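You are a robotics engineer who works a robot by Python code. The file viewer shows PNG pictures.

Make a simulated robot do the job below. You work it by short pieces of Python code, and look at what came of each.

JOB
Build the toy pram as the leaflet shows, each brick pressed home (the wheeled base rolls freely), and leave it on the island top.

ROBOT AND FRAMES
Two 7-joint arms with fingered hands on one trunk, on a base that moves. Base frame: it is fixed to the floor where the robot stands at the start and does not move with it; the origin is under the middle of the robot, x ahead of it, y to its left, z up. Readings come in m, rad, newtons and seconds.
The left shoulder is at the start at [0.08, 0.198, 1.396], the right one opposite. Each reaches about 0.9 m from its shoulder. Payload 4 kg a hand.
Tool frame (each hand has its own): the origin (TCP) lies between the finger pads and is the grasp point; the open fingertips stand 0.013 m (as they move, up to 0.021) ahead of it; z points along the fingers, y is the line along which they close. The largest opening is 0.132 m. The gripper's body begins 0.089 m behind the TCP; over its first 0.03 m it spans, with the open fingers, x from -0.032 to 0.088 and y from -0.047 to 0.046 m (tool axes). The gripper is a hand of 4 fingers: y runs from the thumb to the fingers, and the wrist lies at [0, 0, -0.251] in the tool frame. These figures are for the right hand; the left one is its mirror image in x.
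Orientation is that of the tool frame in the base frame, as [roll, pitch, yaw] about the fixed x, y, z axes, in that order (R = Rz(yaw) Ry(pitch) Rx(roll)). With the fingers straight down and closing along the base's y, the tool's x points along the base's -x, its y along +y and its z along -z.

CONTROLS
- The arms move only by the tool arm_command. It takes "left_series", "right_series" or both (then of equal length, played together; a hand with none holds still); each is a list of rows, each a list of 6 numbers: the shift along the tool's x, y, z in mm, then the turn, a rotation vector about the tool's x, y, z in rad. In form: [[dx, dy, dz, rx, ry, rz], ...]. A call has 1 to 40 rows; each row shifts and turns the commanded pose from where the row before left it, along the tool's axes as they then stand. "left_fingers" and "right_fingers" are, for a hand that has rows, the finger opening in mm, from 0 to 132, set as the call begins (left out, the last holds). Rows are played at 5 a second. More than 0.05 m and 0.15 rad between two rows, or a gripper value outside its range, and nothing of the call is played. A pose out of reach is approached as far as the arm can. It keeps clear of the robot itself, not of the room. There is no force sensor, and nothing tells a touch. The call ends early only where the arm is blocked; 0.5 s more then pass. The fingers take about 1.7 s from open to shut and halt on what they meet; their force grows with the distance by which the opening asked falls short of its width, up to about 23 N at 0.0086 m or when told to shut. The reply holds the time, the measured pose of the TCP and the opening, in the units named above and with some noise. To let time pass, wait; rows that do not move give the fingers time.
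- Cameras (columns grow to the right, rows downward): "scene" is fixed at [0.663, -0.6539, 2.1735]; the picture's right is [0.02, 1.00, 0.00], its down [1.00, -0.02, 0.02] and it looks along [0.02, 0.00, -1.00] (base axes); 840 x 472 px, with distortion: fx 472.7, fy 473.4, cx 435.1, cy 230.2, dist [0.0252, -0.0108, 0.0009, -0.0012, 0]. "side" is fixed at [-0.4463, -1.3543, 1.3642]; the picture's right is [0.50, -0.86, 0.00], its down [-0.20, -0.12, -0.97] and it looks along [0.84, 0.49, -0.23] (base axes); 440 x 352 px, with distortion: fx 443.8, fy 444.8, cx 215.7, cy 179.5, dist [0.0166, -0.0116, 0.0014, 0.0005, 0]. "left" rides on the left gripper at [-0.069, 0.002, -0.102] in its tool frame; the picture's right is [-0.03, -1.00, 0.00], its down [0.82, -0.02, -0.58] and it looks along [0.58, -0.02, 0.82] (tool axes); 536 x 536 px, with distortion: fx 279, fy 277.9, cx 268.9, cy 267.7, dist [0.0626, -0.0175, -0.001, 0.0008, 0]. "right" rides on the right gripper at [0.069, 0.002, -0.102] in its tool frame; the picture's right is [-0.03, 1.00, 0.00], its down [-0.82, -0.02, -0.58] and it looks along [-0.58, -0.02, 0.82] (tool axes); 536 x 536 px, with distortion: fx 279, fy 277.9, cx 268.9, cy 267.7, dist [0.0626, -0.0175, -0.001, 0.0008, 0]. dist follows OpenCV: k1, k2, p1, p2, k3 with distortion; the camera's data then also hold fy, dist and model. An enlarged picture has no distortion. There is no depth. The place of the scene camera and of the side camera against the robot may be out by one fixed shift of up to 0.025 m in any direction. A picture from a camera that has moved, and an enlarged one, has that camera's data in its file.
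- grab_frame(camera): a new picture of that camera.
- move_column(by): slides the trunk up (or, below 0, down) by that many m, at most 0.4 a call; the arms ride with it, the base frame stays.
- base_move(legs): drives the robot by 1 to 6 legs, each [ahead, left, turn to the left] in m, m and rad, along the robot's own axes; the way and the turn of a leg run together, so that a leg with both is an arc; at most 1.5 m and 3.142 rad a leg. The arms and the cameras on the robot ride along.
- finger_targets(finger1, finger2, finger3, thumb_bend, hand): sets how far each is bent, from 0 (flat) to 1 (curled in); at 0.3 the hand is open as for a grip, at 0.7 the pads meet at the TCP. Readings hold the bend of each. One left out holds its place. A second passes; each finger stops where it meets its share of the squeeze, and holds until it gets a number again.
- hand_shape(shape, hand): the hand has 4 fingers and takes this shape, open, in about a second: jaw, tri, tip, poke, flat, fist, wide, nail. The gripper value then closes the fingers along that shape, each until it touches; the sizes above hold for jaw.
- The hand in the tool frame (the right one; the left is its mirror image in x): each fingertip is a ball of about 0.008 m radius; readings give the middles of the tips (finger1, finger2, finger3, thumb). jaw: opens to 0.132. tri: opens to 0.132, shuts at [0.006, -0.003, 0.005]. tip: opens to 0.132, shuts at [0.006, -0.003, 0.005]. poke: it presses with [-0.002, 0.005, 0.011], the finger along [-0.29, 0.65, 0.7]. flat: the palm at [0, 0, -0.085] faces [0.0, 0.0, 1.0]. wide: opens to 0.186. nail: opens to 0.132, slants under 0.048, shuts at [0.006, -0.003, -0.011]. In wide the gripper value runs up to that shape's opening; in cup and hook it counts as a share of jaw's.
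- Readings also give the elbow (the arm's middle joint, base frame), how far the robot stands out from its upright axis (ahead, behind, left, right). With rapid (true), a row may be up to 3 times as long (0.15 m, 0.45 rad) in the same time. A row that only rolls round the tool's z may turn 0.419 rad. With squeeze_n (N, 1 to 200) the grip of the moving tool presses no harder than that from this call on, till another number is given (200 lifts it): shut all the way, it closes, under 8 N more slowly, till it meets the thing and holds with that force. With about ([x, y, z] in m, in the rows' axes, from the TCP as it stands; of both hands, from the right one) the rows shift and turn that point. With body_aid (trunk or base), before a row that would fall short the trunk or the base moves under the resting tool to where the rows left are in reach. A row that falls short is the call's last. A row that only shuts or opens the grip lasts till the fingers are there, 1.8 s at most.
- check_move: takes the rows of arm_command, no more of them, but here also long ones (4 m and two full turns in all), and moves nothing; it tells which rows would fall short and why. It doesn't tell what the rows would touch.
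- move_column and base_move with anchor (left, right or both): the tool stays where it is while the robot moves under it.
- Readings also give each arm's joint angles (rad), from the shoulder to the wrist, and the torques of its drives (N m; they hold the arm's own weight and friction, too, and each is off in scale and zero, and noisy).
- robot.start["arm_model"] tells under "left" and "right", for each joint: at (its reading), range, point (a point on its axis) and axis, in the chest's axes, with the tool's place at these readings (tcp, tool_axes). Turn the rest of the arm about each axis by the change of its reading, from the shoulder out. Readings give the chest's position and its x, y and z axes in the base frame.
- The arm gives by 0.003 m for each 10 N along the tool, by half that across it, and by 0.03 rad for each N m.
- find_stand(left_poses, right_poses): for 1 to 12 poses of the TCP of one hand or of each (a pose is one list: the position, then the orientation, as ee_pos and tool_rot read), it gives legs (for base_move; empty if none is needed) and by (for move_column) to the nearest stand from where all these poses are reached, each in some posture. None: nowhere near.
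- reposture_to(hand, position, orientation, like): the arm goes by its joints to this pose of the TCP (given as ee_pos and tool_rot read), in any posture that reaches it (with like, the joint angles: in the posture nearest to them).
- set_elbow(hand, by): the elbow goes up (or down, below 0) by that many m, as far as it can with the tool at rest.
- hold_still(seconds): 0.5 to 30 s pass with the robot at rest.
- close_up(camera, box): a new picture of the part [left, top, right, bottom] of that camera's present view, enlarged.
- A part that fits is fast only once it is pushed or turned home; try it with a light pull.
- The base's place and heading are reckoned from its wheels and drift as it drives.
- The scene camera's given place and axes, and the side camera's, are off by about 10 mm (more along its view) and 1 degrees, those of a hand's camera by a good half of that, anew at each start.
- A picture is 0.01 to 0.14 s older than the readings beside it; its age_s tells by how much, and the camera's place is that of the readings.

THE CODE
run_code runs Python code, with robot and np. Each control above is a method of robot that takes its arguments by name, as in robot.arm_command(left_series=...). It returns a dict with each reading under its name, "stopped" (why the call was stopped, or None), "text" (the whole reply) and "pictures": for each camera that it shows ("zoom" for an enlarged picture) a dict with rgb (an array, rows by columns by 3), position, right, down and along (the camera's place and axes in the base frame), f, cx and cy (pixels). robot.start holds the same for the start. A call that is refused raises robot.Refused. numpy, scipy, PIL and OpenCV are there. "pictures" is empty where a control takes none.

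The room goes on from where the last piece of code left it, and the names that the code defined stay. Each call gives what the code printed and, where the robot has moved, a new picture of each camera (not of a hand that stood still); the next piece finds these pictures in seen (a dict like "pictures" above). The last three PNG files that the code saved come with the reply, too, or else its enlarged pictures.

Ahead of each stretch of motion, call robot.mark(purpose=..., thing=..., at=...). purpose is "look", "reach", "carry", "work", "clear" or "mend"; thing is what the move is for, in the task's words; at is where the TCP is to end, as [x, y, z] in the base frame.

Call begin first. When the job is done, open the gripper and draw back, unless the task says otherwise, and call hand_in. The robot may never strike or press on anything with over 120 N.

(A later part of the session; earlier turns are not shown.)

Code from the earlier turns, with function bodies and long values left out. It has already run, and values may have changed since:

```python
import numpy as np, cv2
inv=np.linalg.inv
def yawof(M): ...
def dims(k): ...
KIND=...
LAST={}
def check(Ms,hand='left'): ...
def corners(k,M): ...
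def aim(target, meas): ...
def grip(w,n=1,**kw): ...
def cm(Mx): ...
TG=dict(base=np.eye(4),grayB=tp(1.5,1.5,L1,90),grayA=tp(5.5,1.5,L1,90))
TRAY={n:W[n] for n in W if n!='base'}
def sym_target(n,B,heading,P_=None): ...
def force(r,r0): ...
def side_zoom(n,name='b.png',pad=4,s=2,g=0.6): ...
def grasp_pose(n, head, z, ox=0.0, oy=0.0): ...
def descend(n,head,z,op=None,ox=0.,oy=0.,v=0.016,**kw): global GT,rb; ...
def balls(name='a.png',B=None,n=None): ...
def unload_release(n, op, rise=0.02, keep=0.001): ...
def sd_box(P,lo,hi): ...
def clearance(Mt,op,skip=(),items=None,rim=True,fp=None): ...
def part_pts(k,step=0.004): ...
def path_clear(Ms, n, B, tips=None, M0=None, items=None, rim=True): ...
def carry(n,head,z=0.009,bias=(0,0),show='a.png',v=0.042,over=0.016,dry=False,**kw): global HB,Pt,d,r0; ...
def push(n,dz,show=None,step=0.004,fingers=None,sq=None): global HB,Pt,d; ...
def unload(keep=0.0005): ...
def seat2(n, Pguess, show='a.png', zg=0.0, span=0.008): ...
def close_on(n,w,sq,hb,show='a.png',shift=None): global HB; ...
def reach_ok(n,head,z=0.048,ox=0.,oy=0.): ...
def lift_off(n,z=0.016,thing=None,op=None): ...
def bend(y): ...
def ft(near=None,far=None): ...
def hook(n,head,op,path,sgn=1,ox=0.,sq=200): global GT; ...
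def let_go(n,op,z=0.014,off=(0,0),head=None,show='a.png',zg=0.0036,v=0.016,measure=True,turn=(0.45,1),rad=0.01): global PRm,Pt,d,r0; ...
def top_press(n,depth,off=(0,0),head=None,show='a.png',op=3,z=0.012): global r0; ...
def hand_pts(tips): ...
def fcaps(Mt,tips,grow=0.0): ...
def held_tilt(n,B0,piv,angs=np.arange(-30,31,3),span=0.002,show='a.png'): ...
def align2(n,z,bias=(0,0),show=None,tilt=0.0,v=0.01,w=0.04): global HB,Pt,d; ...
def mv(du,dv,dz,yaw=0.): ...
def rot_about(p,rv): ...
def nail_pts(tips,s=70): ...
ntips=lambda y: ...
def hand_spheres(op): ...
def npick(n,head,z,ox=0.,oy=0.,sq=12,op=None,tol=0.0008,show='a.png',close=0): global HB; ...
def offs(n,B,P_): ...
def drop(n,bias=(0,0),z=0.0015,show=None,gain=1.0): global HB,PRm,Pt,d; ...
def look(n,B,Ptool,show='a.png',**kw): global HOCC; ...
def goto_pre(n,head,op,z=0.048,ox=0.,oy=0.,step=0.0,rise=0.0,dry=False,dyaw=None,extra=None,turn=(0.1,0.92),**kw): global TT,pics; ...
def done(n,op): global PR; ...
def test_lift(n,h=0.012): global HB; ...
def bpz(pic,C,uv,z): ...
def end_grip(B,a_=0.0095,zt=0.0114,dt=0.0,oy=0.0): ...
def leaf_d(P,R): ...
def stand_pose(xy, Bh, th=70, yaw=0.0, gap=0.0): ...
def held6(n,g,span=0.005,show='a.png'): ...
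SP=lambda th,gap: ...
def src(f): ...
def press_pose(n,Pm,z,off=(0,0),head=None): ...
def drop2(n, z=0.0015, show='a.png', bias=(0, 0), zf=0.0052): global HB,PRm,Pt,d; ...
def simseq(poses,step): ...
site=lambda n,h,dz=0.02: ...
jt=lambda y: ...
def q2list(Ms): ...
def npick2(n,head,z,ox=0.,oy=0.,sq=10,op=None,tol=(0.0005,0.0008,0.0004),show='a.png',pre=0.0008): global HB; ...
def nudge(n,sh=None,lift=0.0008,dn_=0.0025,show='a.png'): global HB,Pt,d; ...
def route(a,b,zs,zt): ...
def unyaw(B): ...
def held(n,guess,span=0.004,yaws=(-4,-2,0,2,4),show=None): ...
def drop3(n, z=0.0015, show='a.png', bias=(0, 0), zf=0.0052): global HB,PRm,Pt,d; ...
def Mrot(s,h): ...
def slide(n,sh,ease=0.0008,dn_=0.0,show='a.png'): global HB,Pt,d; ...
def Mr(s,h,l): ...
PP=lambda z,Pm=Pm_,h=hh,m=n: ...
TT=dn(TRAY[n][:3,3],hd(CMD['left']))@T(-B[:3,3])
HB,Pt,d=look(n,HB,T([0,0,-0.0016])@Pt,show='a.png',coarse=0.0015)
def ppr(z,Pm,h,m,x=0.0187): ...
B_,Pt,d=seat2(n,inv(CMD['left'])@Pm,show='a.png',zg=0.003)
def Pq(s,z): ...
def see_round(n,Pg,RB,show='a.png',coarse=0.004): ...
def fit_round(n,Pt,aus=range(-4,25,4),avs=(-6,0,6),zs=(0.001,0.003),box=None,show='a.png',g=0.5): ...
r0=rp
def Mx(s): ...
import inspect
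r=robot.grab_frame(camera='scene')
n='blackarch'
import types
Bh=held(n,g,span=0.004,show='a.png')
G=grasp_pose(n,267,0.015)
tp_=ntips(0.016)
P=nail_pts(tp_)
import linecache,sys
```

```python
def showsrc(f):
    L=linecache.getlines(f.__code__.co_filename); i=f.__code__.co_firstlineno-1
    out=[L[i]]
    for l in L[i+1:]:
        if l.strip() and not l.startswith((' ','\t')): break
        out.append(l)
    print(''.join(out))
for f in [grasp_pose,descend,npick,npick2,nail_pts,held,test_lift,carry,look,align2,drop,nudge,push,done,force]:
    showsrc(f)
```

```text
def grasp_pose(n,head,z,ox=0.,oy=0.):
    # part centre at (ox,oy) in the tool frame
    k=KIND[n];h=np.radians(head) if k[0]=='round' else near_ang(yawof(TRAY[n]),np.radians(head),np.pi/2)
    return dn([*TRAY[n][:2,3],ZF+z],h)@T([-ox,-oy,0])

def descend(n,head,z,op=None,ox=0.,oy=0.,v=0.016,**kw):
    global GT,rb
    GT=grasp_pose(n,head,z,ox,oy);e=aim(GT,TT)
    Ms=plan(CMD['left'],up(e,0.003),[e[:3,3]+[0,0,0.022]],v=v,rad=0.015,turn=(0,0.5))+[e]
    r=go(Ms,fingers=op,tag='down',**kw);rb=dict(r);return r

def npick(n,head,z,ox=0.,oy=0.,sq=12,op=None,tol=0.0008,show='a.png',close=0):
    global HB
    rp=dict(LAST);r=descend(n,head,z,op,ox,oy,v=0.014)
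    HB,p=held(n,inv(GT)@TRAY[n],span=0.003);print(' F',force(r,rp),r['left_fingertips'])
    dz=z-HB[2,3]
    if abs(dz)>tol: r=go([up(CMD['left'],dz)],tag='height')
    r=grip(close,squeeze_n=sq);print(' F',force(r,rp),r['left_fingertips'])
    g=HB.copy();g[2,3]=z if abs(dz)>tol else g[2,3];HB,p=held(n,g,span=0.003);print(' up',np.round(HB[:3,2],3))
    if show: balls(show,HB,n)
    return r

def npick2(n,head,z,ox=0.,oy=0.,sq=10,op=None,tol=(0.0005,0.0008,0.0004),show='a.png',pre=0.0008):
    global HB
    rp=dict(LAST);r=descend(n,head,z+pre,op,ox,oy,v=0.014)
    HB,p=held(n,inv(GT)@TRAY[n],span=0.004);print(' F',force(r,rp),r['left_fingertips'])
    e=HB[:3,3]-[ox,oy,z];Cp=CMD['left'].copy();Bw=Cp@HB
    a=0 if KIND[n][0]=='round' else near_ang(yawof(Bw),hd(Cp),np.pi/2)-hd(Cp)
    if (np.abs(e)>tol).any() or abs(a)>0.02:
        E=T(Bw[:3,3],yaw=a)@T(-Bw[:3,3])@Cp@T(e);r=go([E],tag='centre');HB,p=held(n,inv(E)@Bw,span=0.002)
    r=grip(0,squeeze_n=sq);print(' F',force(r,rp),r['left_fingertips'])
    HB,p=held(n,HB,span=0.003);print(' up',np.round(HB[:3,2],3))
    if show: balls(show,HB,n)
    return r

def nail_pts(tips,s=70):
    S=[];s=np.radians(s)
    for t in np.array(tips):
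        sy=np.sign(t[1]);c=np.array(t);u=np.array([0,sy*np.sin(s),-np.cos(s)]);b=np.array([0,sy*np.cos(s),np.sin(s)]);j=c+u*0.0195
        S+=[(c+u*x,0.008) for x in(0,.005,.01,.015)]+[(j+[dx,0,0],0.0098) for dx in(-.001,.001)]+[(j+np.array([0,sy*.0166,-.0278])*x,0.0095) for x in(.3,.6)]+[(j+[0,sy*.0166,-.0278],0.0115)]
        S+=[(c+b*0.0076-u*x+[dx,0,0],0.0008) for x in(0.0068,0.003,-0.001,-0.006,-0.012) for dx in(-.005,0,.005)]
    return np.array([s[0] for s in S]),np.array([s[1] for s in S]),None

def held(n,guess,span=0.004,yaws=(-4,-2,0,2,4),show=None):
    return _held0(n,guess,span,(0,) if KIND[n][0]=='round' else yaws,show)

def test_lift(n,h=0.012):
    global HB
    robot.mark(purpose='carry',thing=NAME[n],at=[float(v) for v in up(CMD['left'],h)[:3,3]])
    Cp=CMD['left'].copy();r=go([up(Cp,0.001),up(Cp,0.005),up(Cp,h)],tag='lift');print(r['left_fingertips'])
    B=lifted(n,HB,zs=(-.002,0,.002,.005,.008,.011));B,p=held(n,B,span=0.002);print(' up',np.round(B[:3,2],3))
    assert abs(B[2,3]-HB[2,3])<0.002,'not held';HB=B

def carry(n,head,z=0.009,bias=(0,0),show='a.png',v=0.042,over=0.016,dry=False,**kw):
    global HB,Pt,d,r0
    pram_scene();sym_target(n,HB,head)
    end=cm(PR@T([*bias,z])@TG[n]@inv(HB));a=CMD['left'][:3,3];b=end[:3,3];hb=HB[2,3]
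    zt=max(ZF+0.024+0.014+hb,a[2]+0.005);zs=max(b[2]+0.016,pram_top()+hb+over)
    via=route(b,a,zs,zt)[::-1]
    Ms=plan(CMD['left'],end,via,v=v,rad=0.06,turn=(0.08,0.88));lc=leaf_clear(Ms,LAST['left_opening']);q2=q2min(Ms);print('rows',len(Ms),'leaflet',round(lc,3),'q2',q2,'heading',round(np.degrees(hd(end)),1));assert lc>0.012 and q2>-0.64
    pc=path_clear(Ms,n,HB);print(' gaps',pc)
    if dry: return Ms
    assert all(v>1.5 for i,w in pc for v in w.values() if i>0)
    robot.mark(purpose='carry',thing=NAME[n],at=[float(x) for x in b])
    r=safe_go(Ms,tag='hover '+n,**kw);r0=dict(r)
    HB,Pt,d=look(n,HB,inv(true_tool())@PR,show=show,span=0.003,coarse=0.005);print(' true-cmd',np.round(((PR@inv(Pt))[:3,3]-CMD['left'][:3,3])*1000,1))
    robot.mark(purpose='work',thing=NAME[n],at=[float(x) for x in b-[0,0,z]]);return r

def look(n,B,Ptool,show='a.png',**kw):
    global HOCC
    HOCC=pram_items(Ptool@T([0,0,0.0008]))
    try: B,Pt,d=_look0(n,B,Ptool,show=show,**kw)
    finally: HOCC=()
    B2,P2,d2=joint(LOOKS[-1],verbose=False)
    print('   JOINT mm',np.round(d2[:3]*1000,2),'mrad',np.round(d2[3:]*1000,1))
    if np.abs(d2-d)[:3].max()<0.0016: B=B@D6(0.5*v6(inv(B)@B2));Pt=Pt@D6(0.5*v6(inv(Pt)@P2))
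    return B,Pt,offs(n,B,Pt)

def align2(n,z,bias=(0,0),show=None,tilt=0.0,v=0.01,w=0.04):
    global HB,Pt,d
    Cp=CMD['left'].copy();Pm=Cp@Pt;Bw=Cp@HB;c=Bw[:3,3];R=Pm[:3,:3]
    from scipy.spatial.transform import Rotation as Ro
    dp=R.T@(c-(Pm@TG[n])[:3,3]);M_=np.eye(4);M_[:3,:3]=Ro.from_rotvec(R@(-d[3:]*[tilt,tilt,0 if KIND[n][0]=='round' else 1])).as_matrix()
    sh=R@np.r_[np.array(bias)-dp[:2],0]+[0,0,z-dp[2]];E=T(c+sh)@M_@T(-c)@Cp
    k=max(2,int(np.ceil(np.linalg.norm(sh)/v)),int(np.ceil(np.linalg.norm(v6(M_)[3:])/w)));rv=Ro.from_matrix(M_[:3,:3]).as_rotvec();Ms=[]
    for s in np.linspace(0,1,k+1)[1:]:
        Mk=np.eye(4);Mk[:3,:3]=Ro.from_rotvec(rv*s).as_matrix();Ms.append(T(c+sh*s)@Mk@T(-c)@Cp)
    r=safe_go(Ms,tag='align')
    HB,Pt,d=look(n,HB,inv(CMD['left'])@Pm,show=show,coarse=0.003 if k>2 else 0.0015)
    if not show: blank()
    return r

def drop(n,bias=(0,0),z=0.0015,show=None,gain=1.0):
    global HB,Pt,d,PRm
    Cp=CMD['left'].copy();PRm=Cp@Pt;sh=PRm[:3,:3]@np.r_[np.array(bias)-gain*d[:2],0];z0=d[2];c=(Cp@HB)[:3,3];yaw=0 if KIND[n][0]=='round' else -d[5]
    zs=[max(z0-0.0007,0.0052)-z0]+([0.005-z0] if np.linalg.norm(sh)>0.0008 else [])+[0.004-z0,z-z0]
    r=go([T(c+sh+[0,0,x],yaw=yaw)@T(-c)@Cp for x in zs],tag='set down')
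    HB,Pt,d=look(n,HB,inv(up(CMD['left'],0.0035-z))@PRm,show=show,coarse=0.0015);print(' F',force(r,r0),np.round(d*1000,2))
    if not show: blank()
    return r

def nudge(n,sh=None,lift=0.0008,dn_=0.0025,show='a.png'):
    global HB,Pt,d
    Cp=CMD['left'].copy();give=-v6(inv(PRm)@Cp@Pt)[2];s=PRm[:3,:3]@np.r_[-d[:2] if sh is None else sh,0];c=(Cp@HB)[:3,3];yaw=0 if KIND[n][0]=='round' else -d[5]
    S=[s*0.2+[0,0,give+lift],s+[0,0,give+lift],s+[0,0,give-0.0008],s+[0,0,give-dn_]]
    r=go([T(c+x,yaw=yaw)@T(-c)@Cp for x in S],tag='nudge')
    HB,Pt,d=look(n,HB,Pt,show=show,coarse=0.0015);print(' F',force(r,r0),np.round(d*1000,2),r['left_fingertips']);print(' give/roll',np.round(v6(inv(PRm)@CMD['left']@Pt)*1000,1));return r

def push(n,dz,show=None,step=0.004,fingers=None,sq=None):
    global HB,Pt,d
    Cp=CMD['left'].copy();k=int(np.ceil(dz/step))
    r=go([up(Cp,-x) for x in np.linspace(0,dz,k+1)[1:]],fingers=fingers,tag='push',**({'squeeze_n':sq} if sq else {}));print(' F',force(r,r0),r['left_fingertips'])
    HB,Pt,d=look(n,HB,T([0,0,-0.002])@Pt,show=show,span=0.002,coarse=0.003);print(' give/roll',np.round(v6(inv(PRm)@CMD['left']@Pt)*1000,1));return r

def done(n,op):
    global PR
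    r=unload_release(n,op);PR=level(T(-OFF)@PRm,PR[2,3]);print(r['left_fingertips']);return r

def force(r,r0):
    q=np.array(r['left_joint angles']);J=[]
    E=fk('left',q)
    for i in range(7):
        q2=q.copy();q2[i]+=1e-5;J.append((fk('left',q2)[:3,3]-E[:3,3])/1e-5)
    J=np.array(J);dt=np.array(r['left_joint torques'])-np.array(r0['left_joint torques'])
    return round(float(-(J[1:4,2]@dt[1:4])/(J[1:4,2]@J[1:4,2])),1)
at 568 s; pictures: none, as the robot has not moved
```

```python
keys=sorted([k for k in linecache.cache if k.startswith('code') and k[4:].isdigit()],key=lambda s:int(s[4:]))
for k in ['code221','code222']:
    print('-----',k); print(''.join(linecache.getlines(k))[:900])
for f in [unload_release,aim,seat2,press_pose,top_press,lift_off,offs]:
    showsrc(f)
print(clearance(grasp_pose(n,267,0.015),0,skip=(n,),fp=nail_pts(ntips(0.020))))
print((inv(TT)@TRAY[n]).round(4)); print(Bh[0].round(4))
```

```text
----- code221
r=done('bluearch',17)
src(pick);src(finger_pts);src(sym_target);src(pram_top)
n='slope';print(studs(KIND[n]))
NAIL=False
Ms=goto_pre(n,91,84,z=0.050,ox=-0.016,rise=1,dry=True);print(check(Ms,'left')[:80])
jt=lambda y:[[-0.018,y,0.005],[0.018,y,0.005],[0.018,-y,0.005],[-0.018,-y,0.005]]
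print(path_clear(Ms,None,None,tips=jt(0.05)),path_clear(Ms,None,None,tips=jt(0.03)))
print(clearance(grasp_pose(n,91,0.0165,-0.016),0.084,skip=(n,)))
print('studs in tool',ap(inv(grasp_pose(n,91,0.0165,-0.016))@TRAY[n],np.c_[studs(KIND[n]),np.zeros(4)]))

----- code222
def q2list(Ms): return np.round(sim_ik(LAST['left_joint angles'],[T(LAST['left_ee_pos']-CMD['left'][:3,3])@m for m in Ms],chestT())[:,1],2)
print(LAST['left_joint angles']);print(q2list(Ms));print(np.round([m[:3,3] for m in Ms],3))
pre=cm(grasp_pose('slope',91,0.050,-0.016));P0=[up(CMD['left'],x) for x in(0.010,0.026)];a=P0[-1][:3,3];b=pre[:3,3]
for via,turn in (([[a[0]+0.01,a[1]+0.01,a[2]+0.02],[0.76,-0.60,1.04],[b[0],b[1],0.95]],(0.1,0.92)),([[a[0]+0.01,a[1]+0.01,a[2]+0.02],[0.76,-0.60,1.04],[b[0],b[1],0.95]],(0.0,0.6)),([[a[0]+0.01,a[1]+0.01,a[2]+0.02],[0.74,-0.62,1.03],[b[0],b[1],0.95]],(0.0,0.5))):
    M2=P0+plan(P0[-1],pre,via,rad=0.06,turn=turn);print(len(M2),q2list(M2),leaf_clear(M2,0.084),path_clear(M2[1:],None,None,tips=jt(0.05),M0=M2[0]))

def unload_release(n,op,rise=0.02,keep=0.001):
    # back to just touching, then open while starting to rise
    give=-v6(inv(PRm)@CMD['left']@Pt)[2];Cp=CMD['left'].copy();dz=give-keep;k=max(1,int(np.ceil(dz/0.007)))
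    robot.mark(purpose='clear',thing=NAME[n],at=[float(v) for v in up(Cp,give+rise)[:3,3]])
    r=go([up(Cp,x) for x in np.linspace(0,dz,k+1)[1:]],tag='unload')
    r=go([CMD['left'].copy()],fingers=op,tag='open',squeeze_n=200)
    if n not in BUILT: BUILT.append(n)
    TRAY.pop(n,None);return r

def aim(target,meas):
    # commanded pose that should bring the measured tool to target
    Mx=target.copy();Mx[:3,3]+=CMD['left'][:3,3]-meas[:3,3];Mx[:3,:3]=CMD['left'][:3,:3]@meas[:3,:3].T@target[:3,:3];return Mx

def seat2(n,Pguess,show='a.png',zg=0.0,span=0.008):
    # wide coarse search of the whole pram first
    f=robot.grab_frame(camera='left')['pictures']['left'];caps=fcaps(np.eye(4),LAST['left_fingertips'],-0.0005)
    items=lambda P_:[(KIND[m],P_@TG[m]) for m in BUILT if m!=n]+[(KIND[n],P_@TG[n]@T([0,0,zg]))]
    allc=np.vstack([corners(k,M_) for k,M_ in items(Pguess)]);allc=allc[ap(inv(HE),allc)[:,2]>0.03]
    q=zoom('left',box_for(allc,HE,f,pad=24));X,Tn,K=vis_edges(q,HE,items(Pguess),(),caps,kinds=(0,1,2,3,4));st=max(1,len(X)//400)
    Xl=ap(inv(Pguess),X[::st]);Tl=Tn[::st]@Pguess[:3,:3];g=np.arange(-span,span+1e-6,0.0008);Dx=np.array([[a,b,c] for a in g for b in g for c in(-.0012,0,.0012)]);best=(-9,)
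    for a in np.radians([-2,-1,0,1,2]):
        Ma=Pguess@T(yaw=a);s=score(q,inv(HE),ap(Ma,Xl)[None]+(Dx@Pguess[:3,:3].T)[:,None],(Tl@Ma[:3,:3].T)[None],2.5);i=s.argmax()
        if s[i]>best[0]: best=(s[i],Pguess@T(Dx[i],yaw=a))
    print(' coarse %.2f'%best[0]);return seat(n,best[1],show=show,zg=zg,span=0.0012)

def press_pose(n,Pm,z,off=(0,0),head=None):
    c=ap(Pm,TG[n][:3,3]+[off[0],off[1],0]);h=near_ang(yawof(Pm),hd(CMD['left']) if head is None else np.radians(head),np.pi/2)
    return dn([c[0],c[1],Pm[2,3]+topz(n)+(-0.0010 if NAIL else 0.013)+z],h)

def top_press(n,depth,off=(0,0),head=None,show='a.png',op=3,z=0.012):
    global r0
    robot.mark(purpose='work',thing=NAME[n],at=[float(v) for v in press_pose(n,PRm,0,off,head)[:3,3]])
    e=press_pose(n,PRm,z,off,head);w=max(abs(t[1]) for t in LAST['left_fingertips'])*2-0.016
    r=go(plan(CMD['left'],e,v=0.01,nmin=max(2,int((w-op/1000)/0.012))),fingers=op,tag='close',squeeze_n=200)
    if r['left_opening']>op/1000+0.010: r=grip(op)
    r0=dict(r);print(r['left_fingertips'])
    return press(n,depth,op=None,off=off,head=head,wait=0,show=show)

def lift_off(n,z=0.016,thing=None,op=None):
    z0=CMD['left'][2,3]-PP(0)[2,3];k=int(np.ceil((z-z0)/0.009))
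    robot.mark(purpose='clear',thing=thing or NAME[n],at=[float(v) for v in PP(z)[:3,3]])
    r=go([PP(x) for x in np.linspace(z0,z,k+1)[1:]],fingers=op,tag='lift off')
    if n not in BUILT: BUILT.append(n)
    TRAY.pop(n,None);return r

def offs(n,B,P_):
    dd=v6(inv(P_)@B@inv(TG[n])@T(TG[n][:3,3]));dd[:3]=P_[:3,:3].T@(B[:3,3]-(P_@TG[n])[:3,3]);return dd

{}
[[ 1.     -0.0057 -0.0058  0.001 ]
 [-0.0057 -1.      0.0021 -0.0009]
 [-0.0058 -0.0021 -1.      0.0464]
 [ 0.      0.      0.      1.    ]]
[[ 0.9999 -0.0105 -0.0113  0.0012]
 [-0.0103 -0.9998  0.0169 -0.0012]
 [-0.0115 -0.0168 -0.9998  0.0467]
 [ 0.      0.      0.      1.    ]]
at 568 s; pictures: none, as the robot has not moved
```

```python
robot.mark(purpose='reach',thing='black arch',at=[float(v) for v in cm(grasp_pose(n,267,0.015))[:3,3]])
r=npick2(n,267,0.015,sq=12,tol=(0.0012,0.001,0.0006),pre=0.0)
print(np.round(HB[:3,3]*1000,1), r['left_opening'])
```

```text
down rows 5 t 569.9 err [-4.8  3.9  1.5] open 23.1 
Traceback (most recent call last):
  File "code308", line 2, in <module>
    r=npick2(n,267,0.015,sq=12,tol=(0.0012,0.001,0.0006),pre=0.0)
  File "code238", line 4, in npick2
    HB,p=held(n,inv(GT)@TRAY[n],span=0.004);print(' F',force(r,rp),r['left_fingertips'])
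         ~~~~^^^^^^^^^^^^^^^^^^^^^^^^^^^^^^
  File "code261", line 3, in held
    return _held0(n,guess,span,(0,) if KIND[n][0]=='round' else yaws,show)
  File "code161", line 4, in held
    f=robot.grab_frame(camera='left')['pictures']['left'];p=zoom('left',box_for(corners(KIND[n],guess),HE,f,pad=14));caps=fcaps(np.eye(4),LAST['left_fingertips'],-0.001)
                                                                                ~~~~~~~^^^^^^^^^^^^^^^
IndexError: only integers, slices (`:`), ellipsis (`...`), numpy.newaxis (`None`) and integer or boolean arrays are valid indices
at 570 s; pictures: scene, left, side
```

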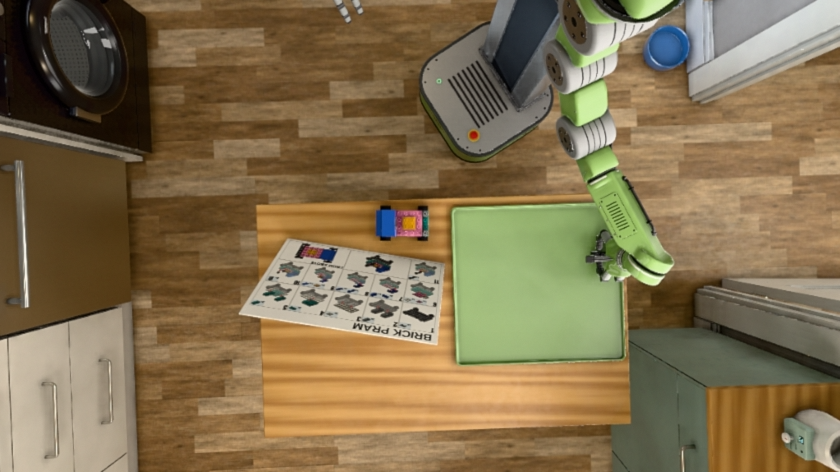

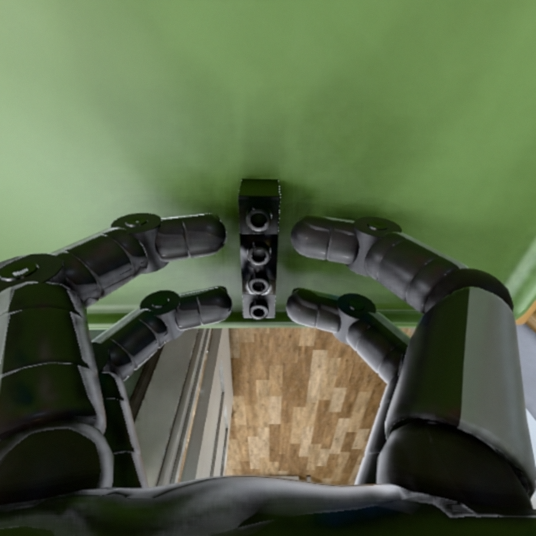

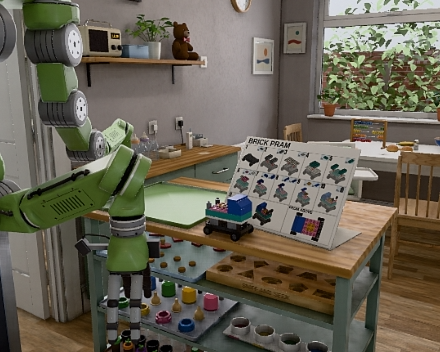

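```python
import re,dis
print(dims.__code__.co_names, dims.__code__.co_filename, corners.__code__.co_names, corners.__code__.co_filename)
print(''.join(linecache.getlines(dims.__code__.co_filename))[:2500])
# which of the names that I assigned in the last pieces are read as globals by the helpers?
mine={'G','P','A','g','z','p','k','v','f','i','nm','keys','idx','first','head','tp_','Bh','GTt','_','L','out'}
def gl(co):
    s={x.argval for x in dis.get_instructions(co) if x.opname=='LOAD_GLOBAL'}
    for c in co.co_consts:
        if hasattr(c,'co_code'): s|=gl(c)
    return s
for k_,v_ in list(globals().items()):
    if isinstance(v_,types.FunctionType) and v_.__code__.co_filename.startswith('code'):
        u_=gl(v_.__code__)&mine
        if u_: print(k_,u_)
```

```text
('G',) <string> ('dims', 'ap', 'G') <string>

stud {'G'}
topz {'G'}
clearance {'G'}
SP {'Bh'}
at 570 s; pictures: none, as the robot has not moved
```

```python
G=dict(P=0.016,H=0.0191,PL=0.0063,ro=0.00468,ri=0.0029,sh=0.0044,gap=0.00012)
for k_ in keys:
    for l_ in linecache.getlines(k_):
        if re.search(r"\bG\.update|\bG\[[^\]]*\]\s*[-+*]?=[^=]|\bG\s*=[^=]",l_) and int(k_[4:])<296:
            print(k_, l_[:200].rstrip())
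print({m:round(TG[m][2,3]*1000,2) for m in TG})
HB,p_=held(n,inv(GT)@TRAY[n],span=0.004,show='a.png'); print(np.round(HB[:3,3]*1000,2),np.round(HB[:3,:3],3))
```

```text
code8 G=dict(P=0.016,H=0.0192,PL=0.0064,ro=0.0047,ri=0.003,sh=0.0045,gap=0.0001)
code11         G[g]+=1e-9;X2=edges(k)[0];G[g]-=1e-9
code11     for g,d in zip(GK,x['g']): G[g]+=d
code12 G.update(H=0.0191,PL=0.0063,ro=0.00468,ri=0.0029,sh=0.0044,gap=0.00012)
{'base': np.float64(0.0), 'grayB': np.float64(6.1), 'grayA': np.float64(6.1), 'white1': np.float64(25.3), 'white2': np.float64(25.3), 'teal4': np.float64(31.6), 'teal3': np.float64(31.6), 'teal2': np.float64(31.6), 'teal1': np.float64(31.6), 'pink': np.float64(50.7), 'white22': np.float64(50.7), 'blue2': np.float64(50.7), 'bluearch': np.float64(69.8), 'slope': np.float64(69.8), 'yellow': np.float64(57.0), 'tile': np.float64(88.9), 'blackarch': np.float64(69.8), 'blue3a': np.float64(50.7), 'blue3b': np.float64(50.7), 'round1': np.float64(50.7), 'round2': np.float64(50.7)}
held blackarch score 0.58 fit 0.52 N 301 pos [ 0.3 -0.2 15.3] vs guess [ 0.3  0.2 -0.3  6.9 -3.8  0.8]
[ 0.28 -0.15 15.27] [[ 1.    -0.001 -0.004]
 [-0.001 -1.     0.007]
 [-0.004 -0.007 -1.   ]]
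at 570 s; pictures: a.png
```

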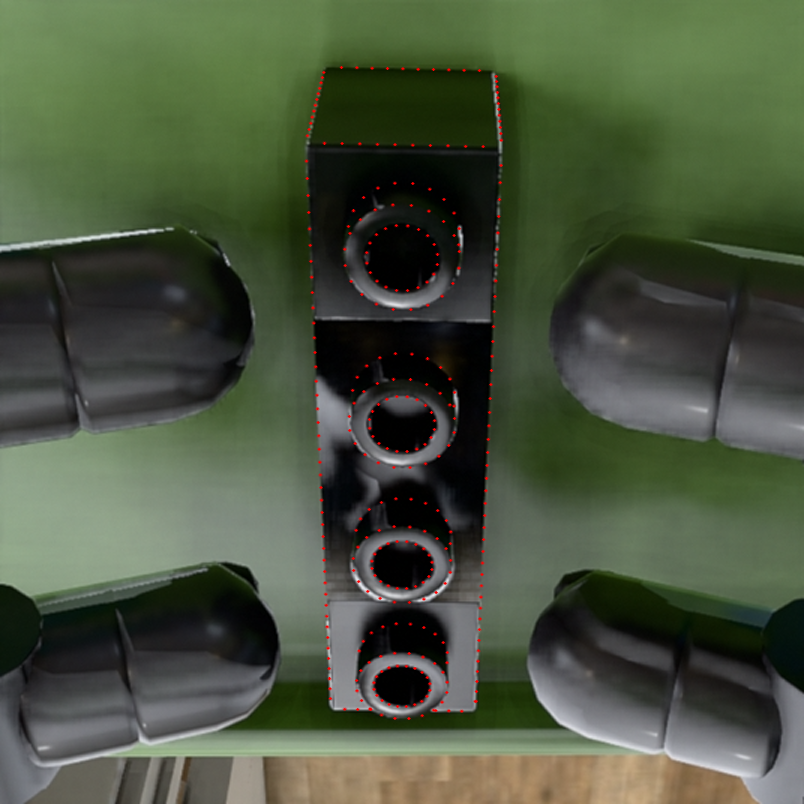

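```python
rp=dict(LAST)
r=grip(0,squeeze_n=12);print(' F',force(r,rp),r['left_fingertips'],r['left_opening'])
HB,p_=held(n,HB,span=0.003);print(' up',np.round(HB[:3,2],3))
balls('a.png',HB,n)
```

```text
grip 0 rows 1 t 571.0 err [-4.   3.5  1.8] open 10.5 
 F 2.1 [[-0.0182, 0.0132, -0.0112], [0.0184, 0.0116, -0.0104], [0.0177, -0.0142, -0.0102], [-0.018, -0.014, -0.0109]] 0.0105
held blackarch score 0.60 fit 0.57 N 219 pos [ 0.4 -0.7 15.8] vs guess [  0.2   0.6  -0.5 -11.4   1.4  -2.6]
 up [-0.002 -0.004 -1.   ]
at 571 s; pictures: scene, left, side, a.png
```

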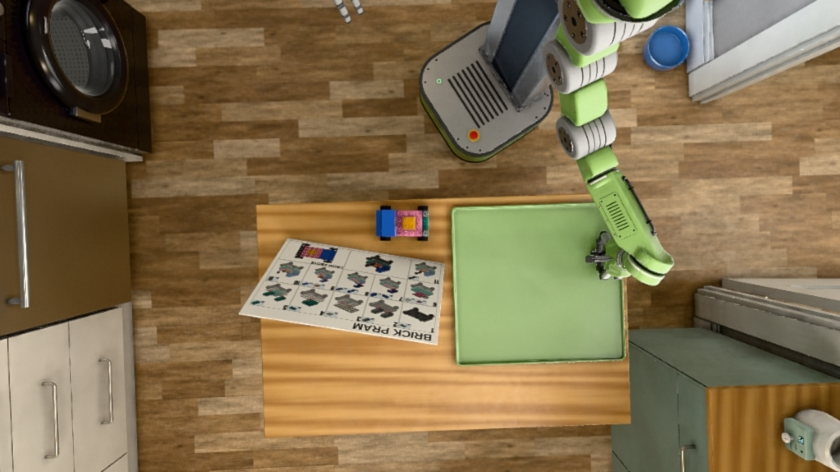

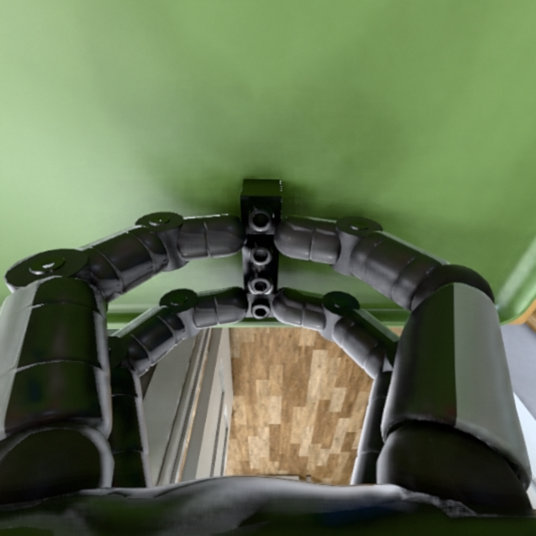

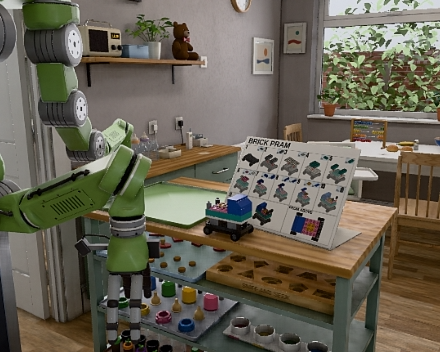

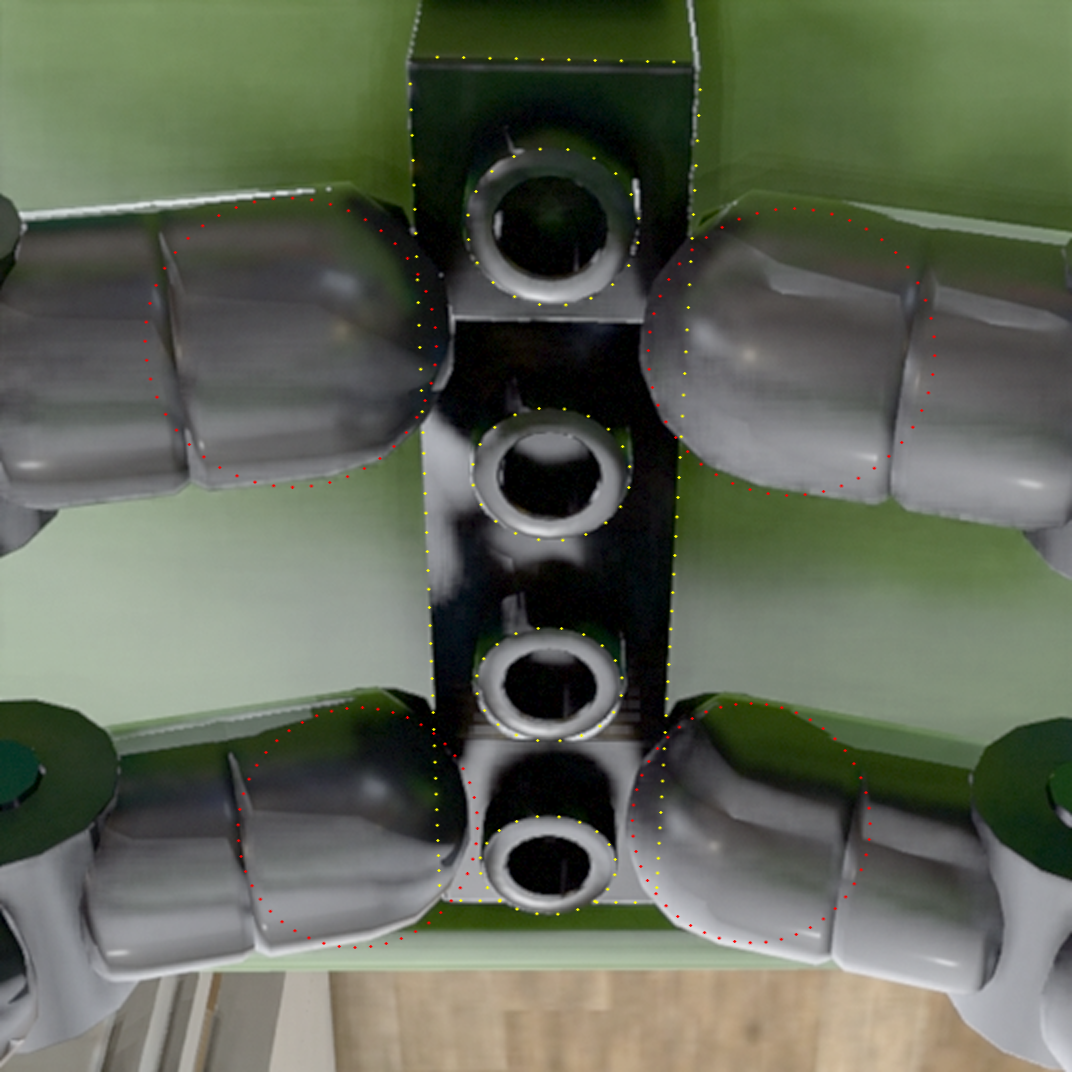

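```python
test_lift(n);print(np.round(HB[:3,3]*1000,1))
Ms=carry(n,175,z=0.014,bias=(0,0),dry=True);print(check(Ms,'left')[:200])
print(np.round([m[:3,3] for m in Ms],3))
showsrc(sym_target)
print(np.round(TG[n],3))
```

```text
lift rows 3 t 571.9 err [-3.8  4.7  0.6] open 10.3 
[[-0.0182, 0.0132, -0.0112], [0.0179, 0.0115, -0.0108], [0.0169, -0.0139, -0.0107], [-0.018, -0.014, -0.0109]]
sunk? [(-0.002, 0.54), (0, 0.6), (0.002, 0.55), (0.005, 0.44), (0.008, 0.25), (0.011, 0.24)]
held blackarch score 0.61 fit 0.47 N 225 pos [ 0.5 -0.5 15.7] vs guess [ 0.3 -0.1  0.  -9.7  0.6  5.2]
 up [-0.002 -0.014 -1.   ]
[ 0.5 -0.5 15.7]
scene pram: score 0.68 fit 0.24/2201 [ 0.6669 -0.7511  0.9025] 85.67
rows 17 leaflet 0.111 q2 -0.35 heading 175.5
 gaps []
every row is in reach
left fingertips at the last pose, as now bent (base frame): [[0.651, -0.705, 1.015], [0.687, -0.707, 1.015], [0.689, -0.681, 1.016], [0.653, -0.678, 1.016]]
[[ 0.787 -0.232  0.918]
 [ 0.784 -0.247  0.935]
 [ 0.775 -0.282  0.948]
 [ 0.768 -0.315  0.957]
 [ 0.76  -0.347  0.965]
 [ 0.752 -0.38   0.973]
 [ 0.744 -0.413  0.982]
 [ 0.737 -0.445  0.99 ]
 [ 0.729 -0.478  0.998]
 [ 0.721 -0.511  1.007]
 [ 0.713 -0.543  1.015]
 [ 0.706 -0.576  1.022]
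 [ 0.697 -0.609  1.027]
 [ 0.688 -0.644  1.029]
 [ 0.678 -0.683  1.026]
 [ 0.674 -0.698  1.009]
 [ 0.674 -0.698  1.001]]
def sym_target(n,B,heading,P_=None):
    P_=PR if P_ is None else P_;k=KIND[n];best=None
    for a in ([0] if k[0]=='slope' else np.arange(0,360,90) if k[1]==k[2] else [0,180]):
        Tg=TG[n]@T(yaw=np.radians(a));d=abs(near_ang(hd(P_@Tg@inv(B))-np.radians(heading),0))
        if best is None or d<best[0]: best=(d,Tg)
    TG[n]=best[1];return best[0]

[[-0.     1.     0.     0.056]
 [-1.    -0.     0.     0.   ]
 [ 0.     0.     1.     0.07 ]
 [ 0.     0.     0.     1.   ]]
at 572 s; pictures: scene, left, side, 1910_zoom.png, 1912_zoom.png, 1913_zoom.png
```

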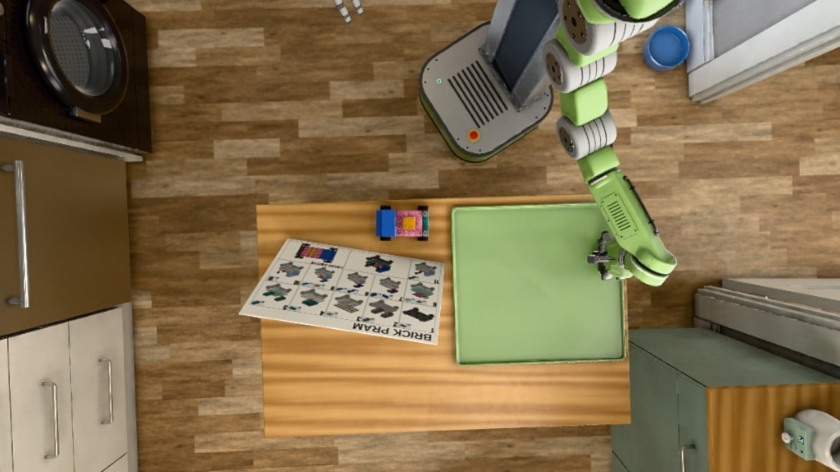

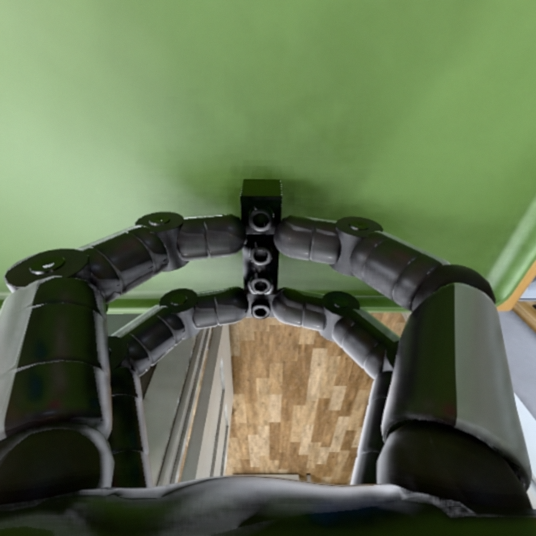

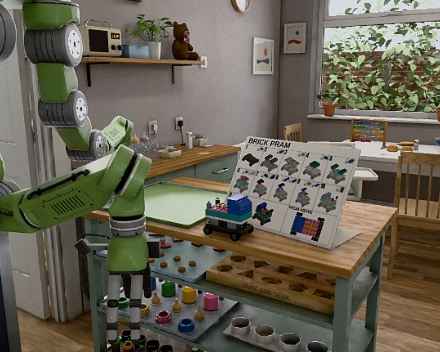

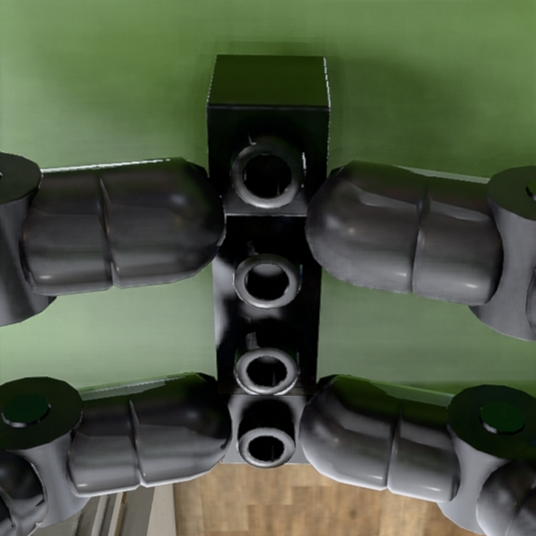

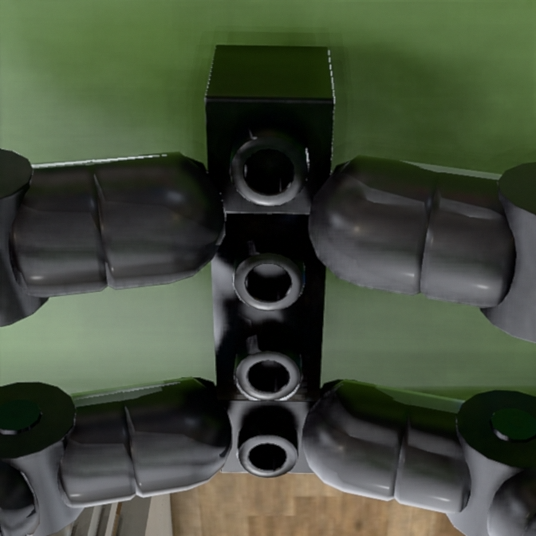

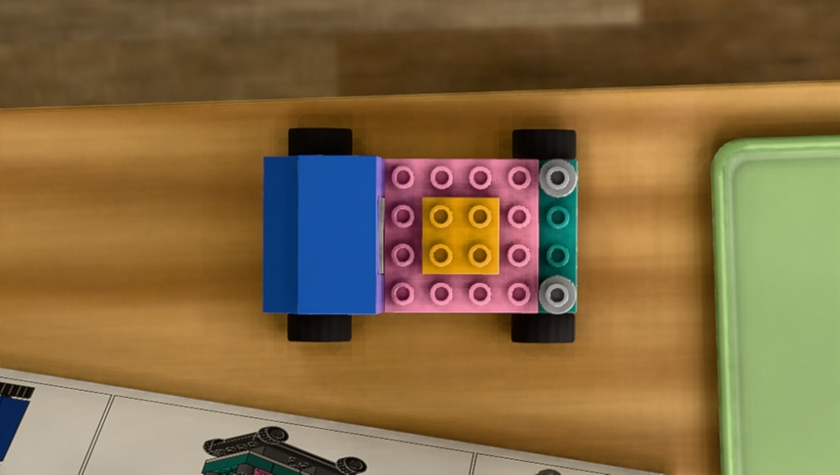

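```python
r=carry(n,175,z=0.014,bias=(0,0));print(np.round(d*1000,2),np.round(HB[:3,3]*1000,1),np.round(HB[:3,2],3),r['stopped'],r['left_fingertips'])
```

```text
scene pram: score 0.68 fit 0.24/2198 [ 0.6669 -0.7511  0.9025] 85.67
rows 17 leaflet 0.111 q2 -0.35 heading 175.5
 gaps []
hover blackarch rows 17 t 576.0 err [-3.8  3.6  1. ] open 10.2 
held blackarch score 0.54 fit 0.49 N 213 pos [ 0.6 -0.7 15.7] vs guess [ 0.2  0.2  0.   7.7 -1.3 -3.6]
pram 0.57 fit 0.44/1712 sd [0.15 0.06 0.12] | OFF mm [-0.04  1.66 11.68] mrad [-0.3  2.8 -9.7]
   JOINT mm [-0.09  2.1  12.08] mrad [ 6.7  6.6 -9.1]
 true-cmd [-4.7  2.1 -1.5]
[-0.06  1.88 11.88  3.17  4.7  -9.38] [ 0.4 -0.7 15.4] [ 0.    -0.008 -1.   ] None [[-0.0173, 0.0117, -0.0101], [0.0179, 0.0115, -0.0108], [0.0169, -0.0139, -0.0107], [-0.018, -0.014, -0.0109]]
at 576 s; pictures: scene, right, left, side, a.png
```

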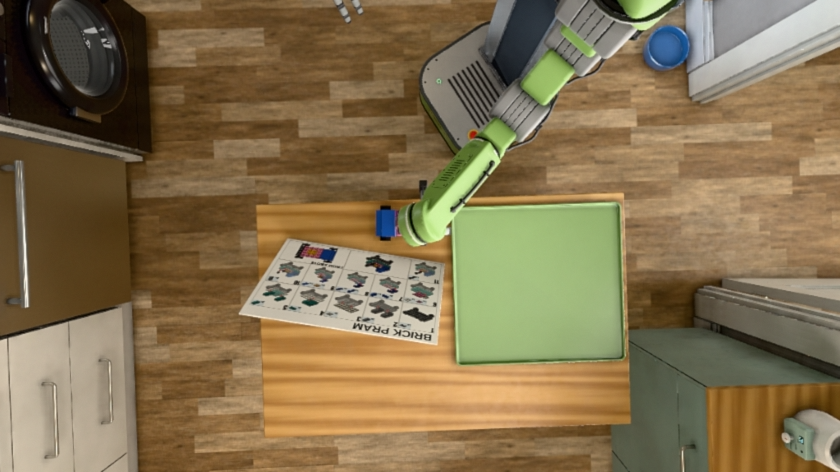

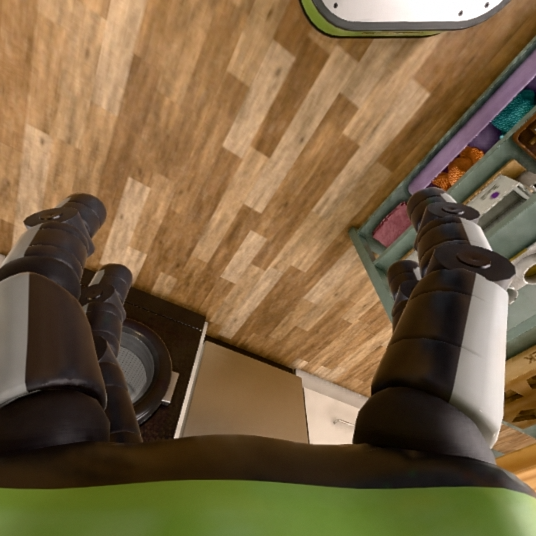

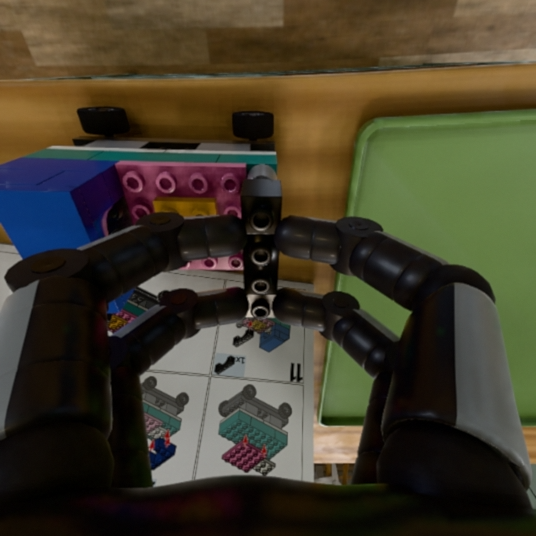

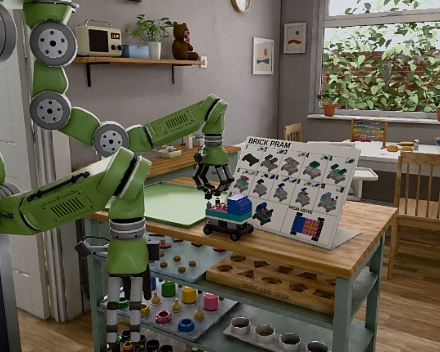

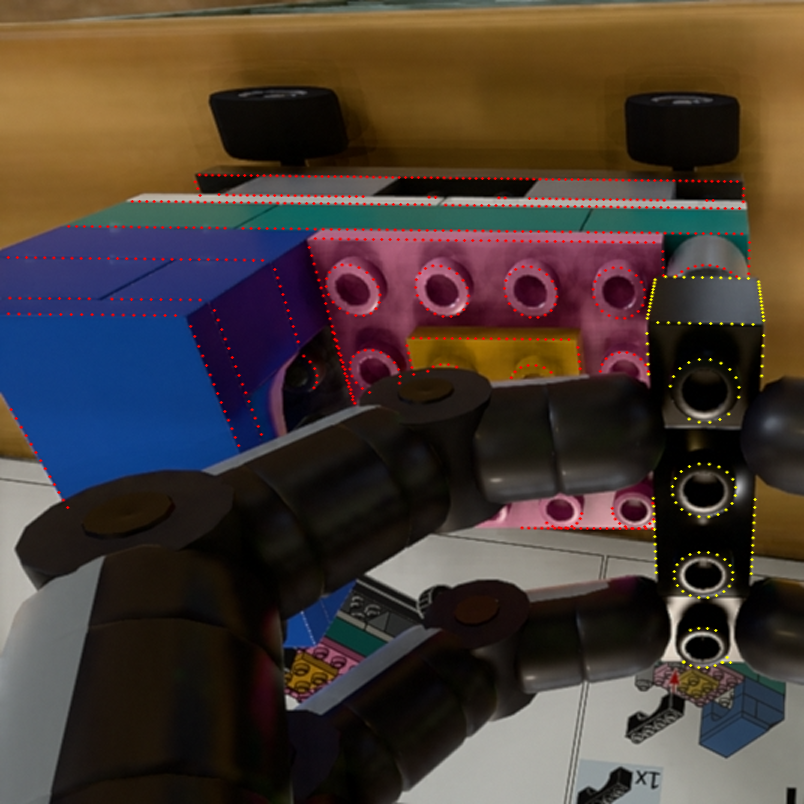

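```python
r=align2(n,0.0062,bias=(0,0),tilt=0.7,show='a.png');print(np.round(d*1000,2),r['left_fingertips'],force(r,r0))
_=side_zoom(n,'b.png')
```

```text
align rows 2 t 577.3 err [-3.7  3.7  2.5] open 10.2 
held blackarch score 0.59 fit 0.49 N 214 pos [ 0.5 -0.7 15.6] vs guess [ 0.2  0.1 -0.3  4.1 -1.3  0.3]
pram 0.62 fit 0.47/1704 sd [0.15 0.06 0.12] | OFF mm [0.75 0.06 8.6 ] mrad [ 2.8 -8.8 -0.1]
   JOINT mm [0.66 0.4  8.84] mrad [ 8.5 -4.  -0. ]
[ 0.7   0.23  8.72  5.65 -6.4  -0.08] [[-0.0173, 0.0117, -0.0101], [0.0179, 0.0115, -0.0108], [0.0169, -0.0139, -0.0107], [-0.018, -0.014, -0.0109]] -1.5
at 577 s; pictures: scene, left, side, a.png, b.png
```

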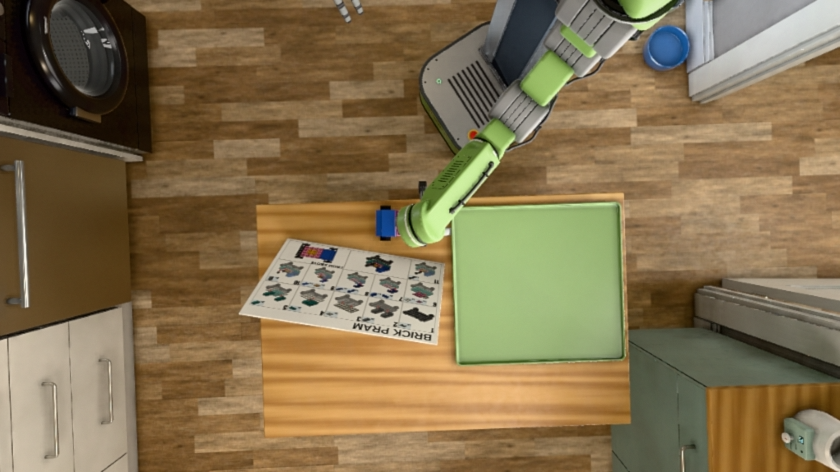

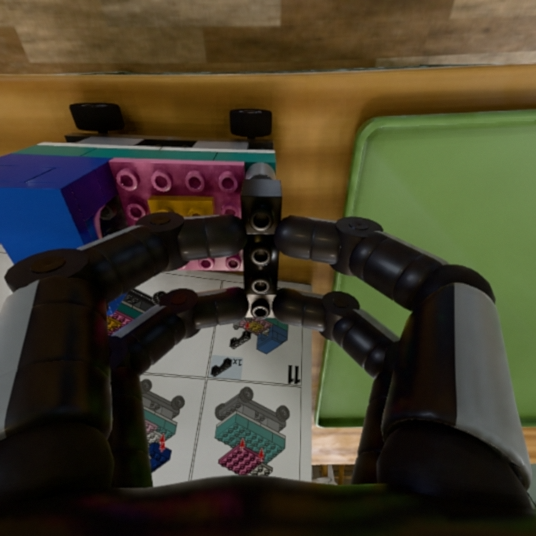

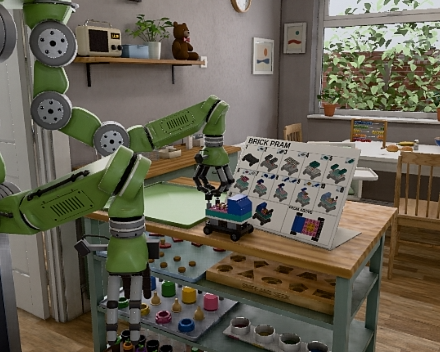

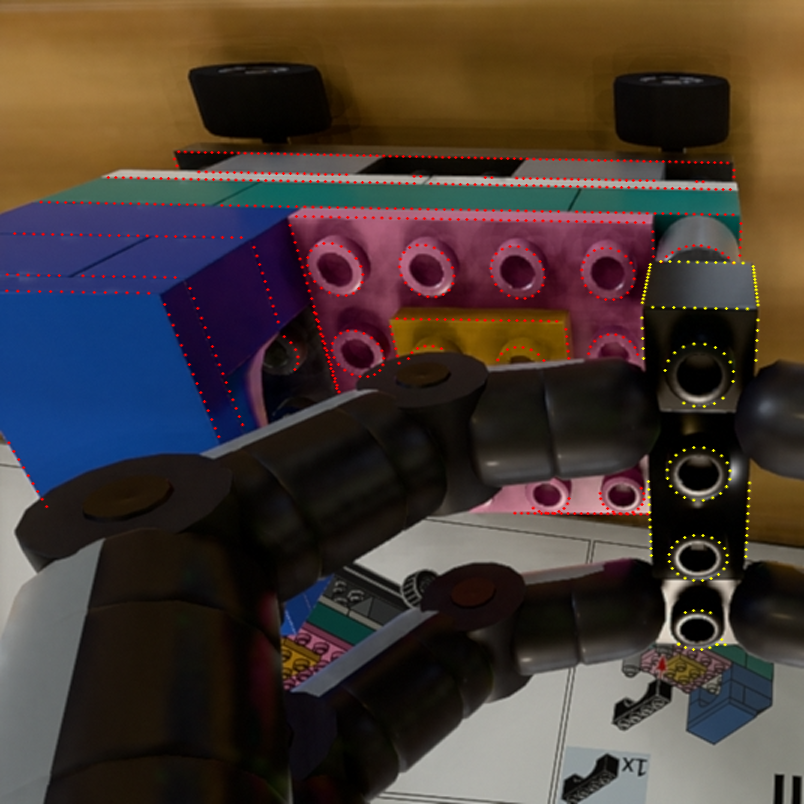

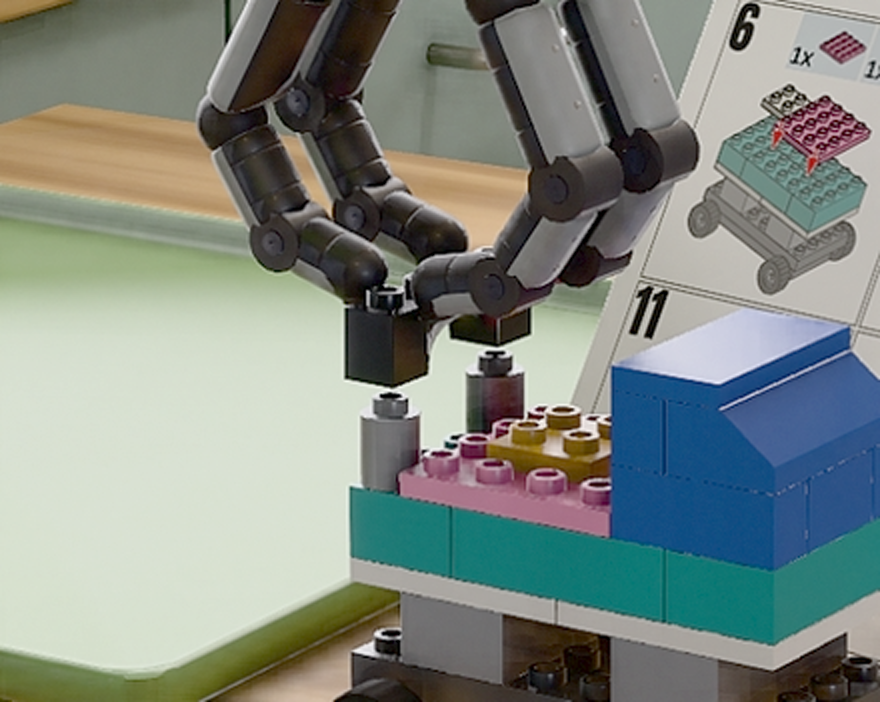

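```python
r=drop(n,z=0.0015,show='a.png');print(r['left_fingertips'])
_=side_zoom(n,'b.png')
```

```text
set down rows 3 t 578.1 err [-2.3  4.3  5.3] open 10.2 
held blackarch score 0.58 fit 0.46 N 212 pos [ 0.6 -0.7 15.6] vs guess [ 0.3 -0.  -0.3  1.1 -3.9 -1.5]
pram 0.62 fit 0.44/1700 sd [0.14 0.06 0.11] | OFF mm [ 0.   -0.47  3.05] mrad [-0.8 -8.4  1. ]
   JOINT mm [-0.06 -0.12  3.27] mrad [ 5.3 -7.   2.6]
 F 2.3 [-0.03 -0.3   3.16  2.24 -7.66  1.83]
[[-0.0173, 0.0117, -0.0101], [0.0179, 0.0115, -0.0108], [0.0169, -0.0139, -0.0107], [-0.018, -0.014, -0.0109]]
at 578 s; pictures: scene, left, side, a.png, b.png
```

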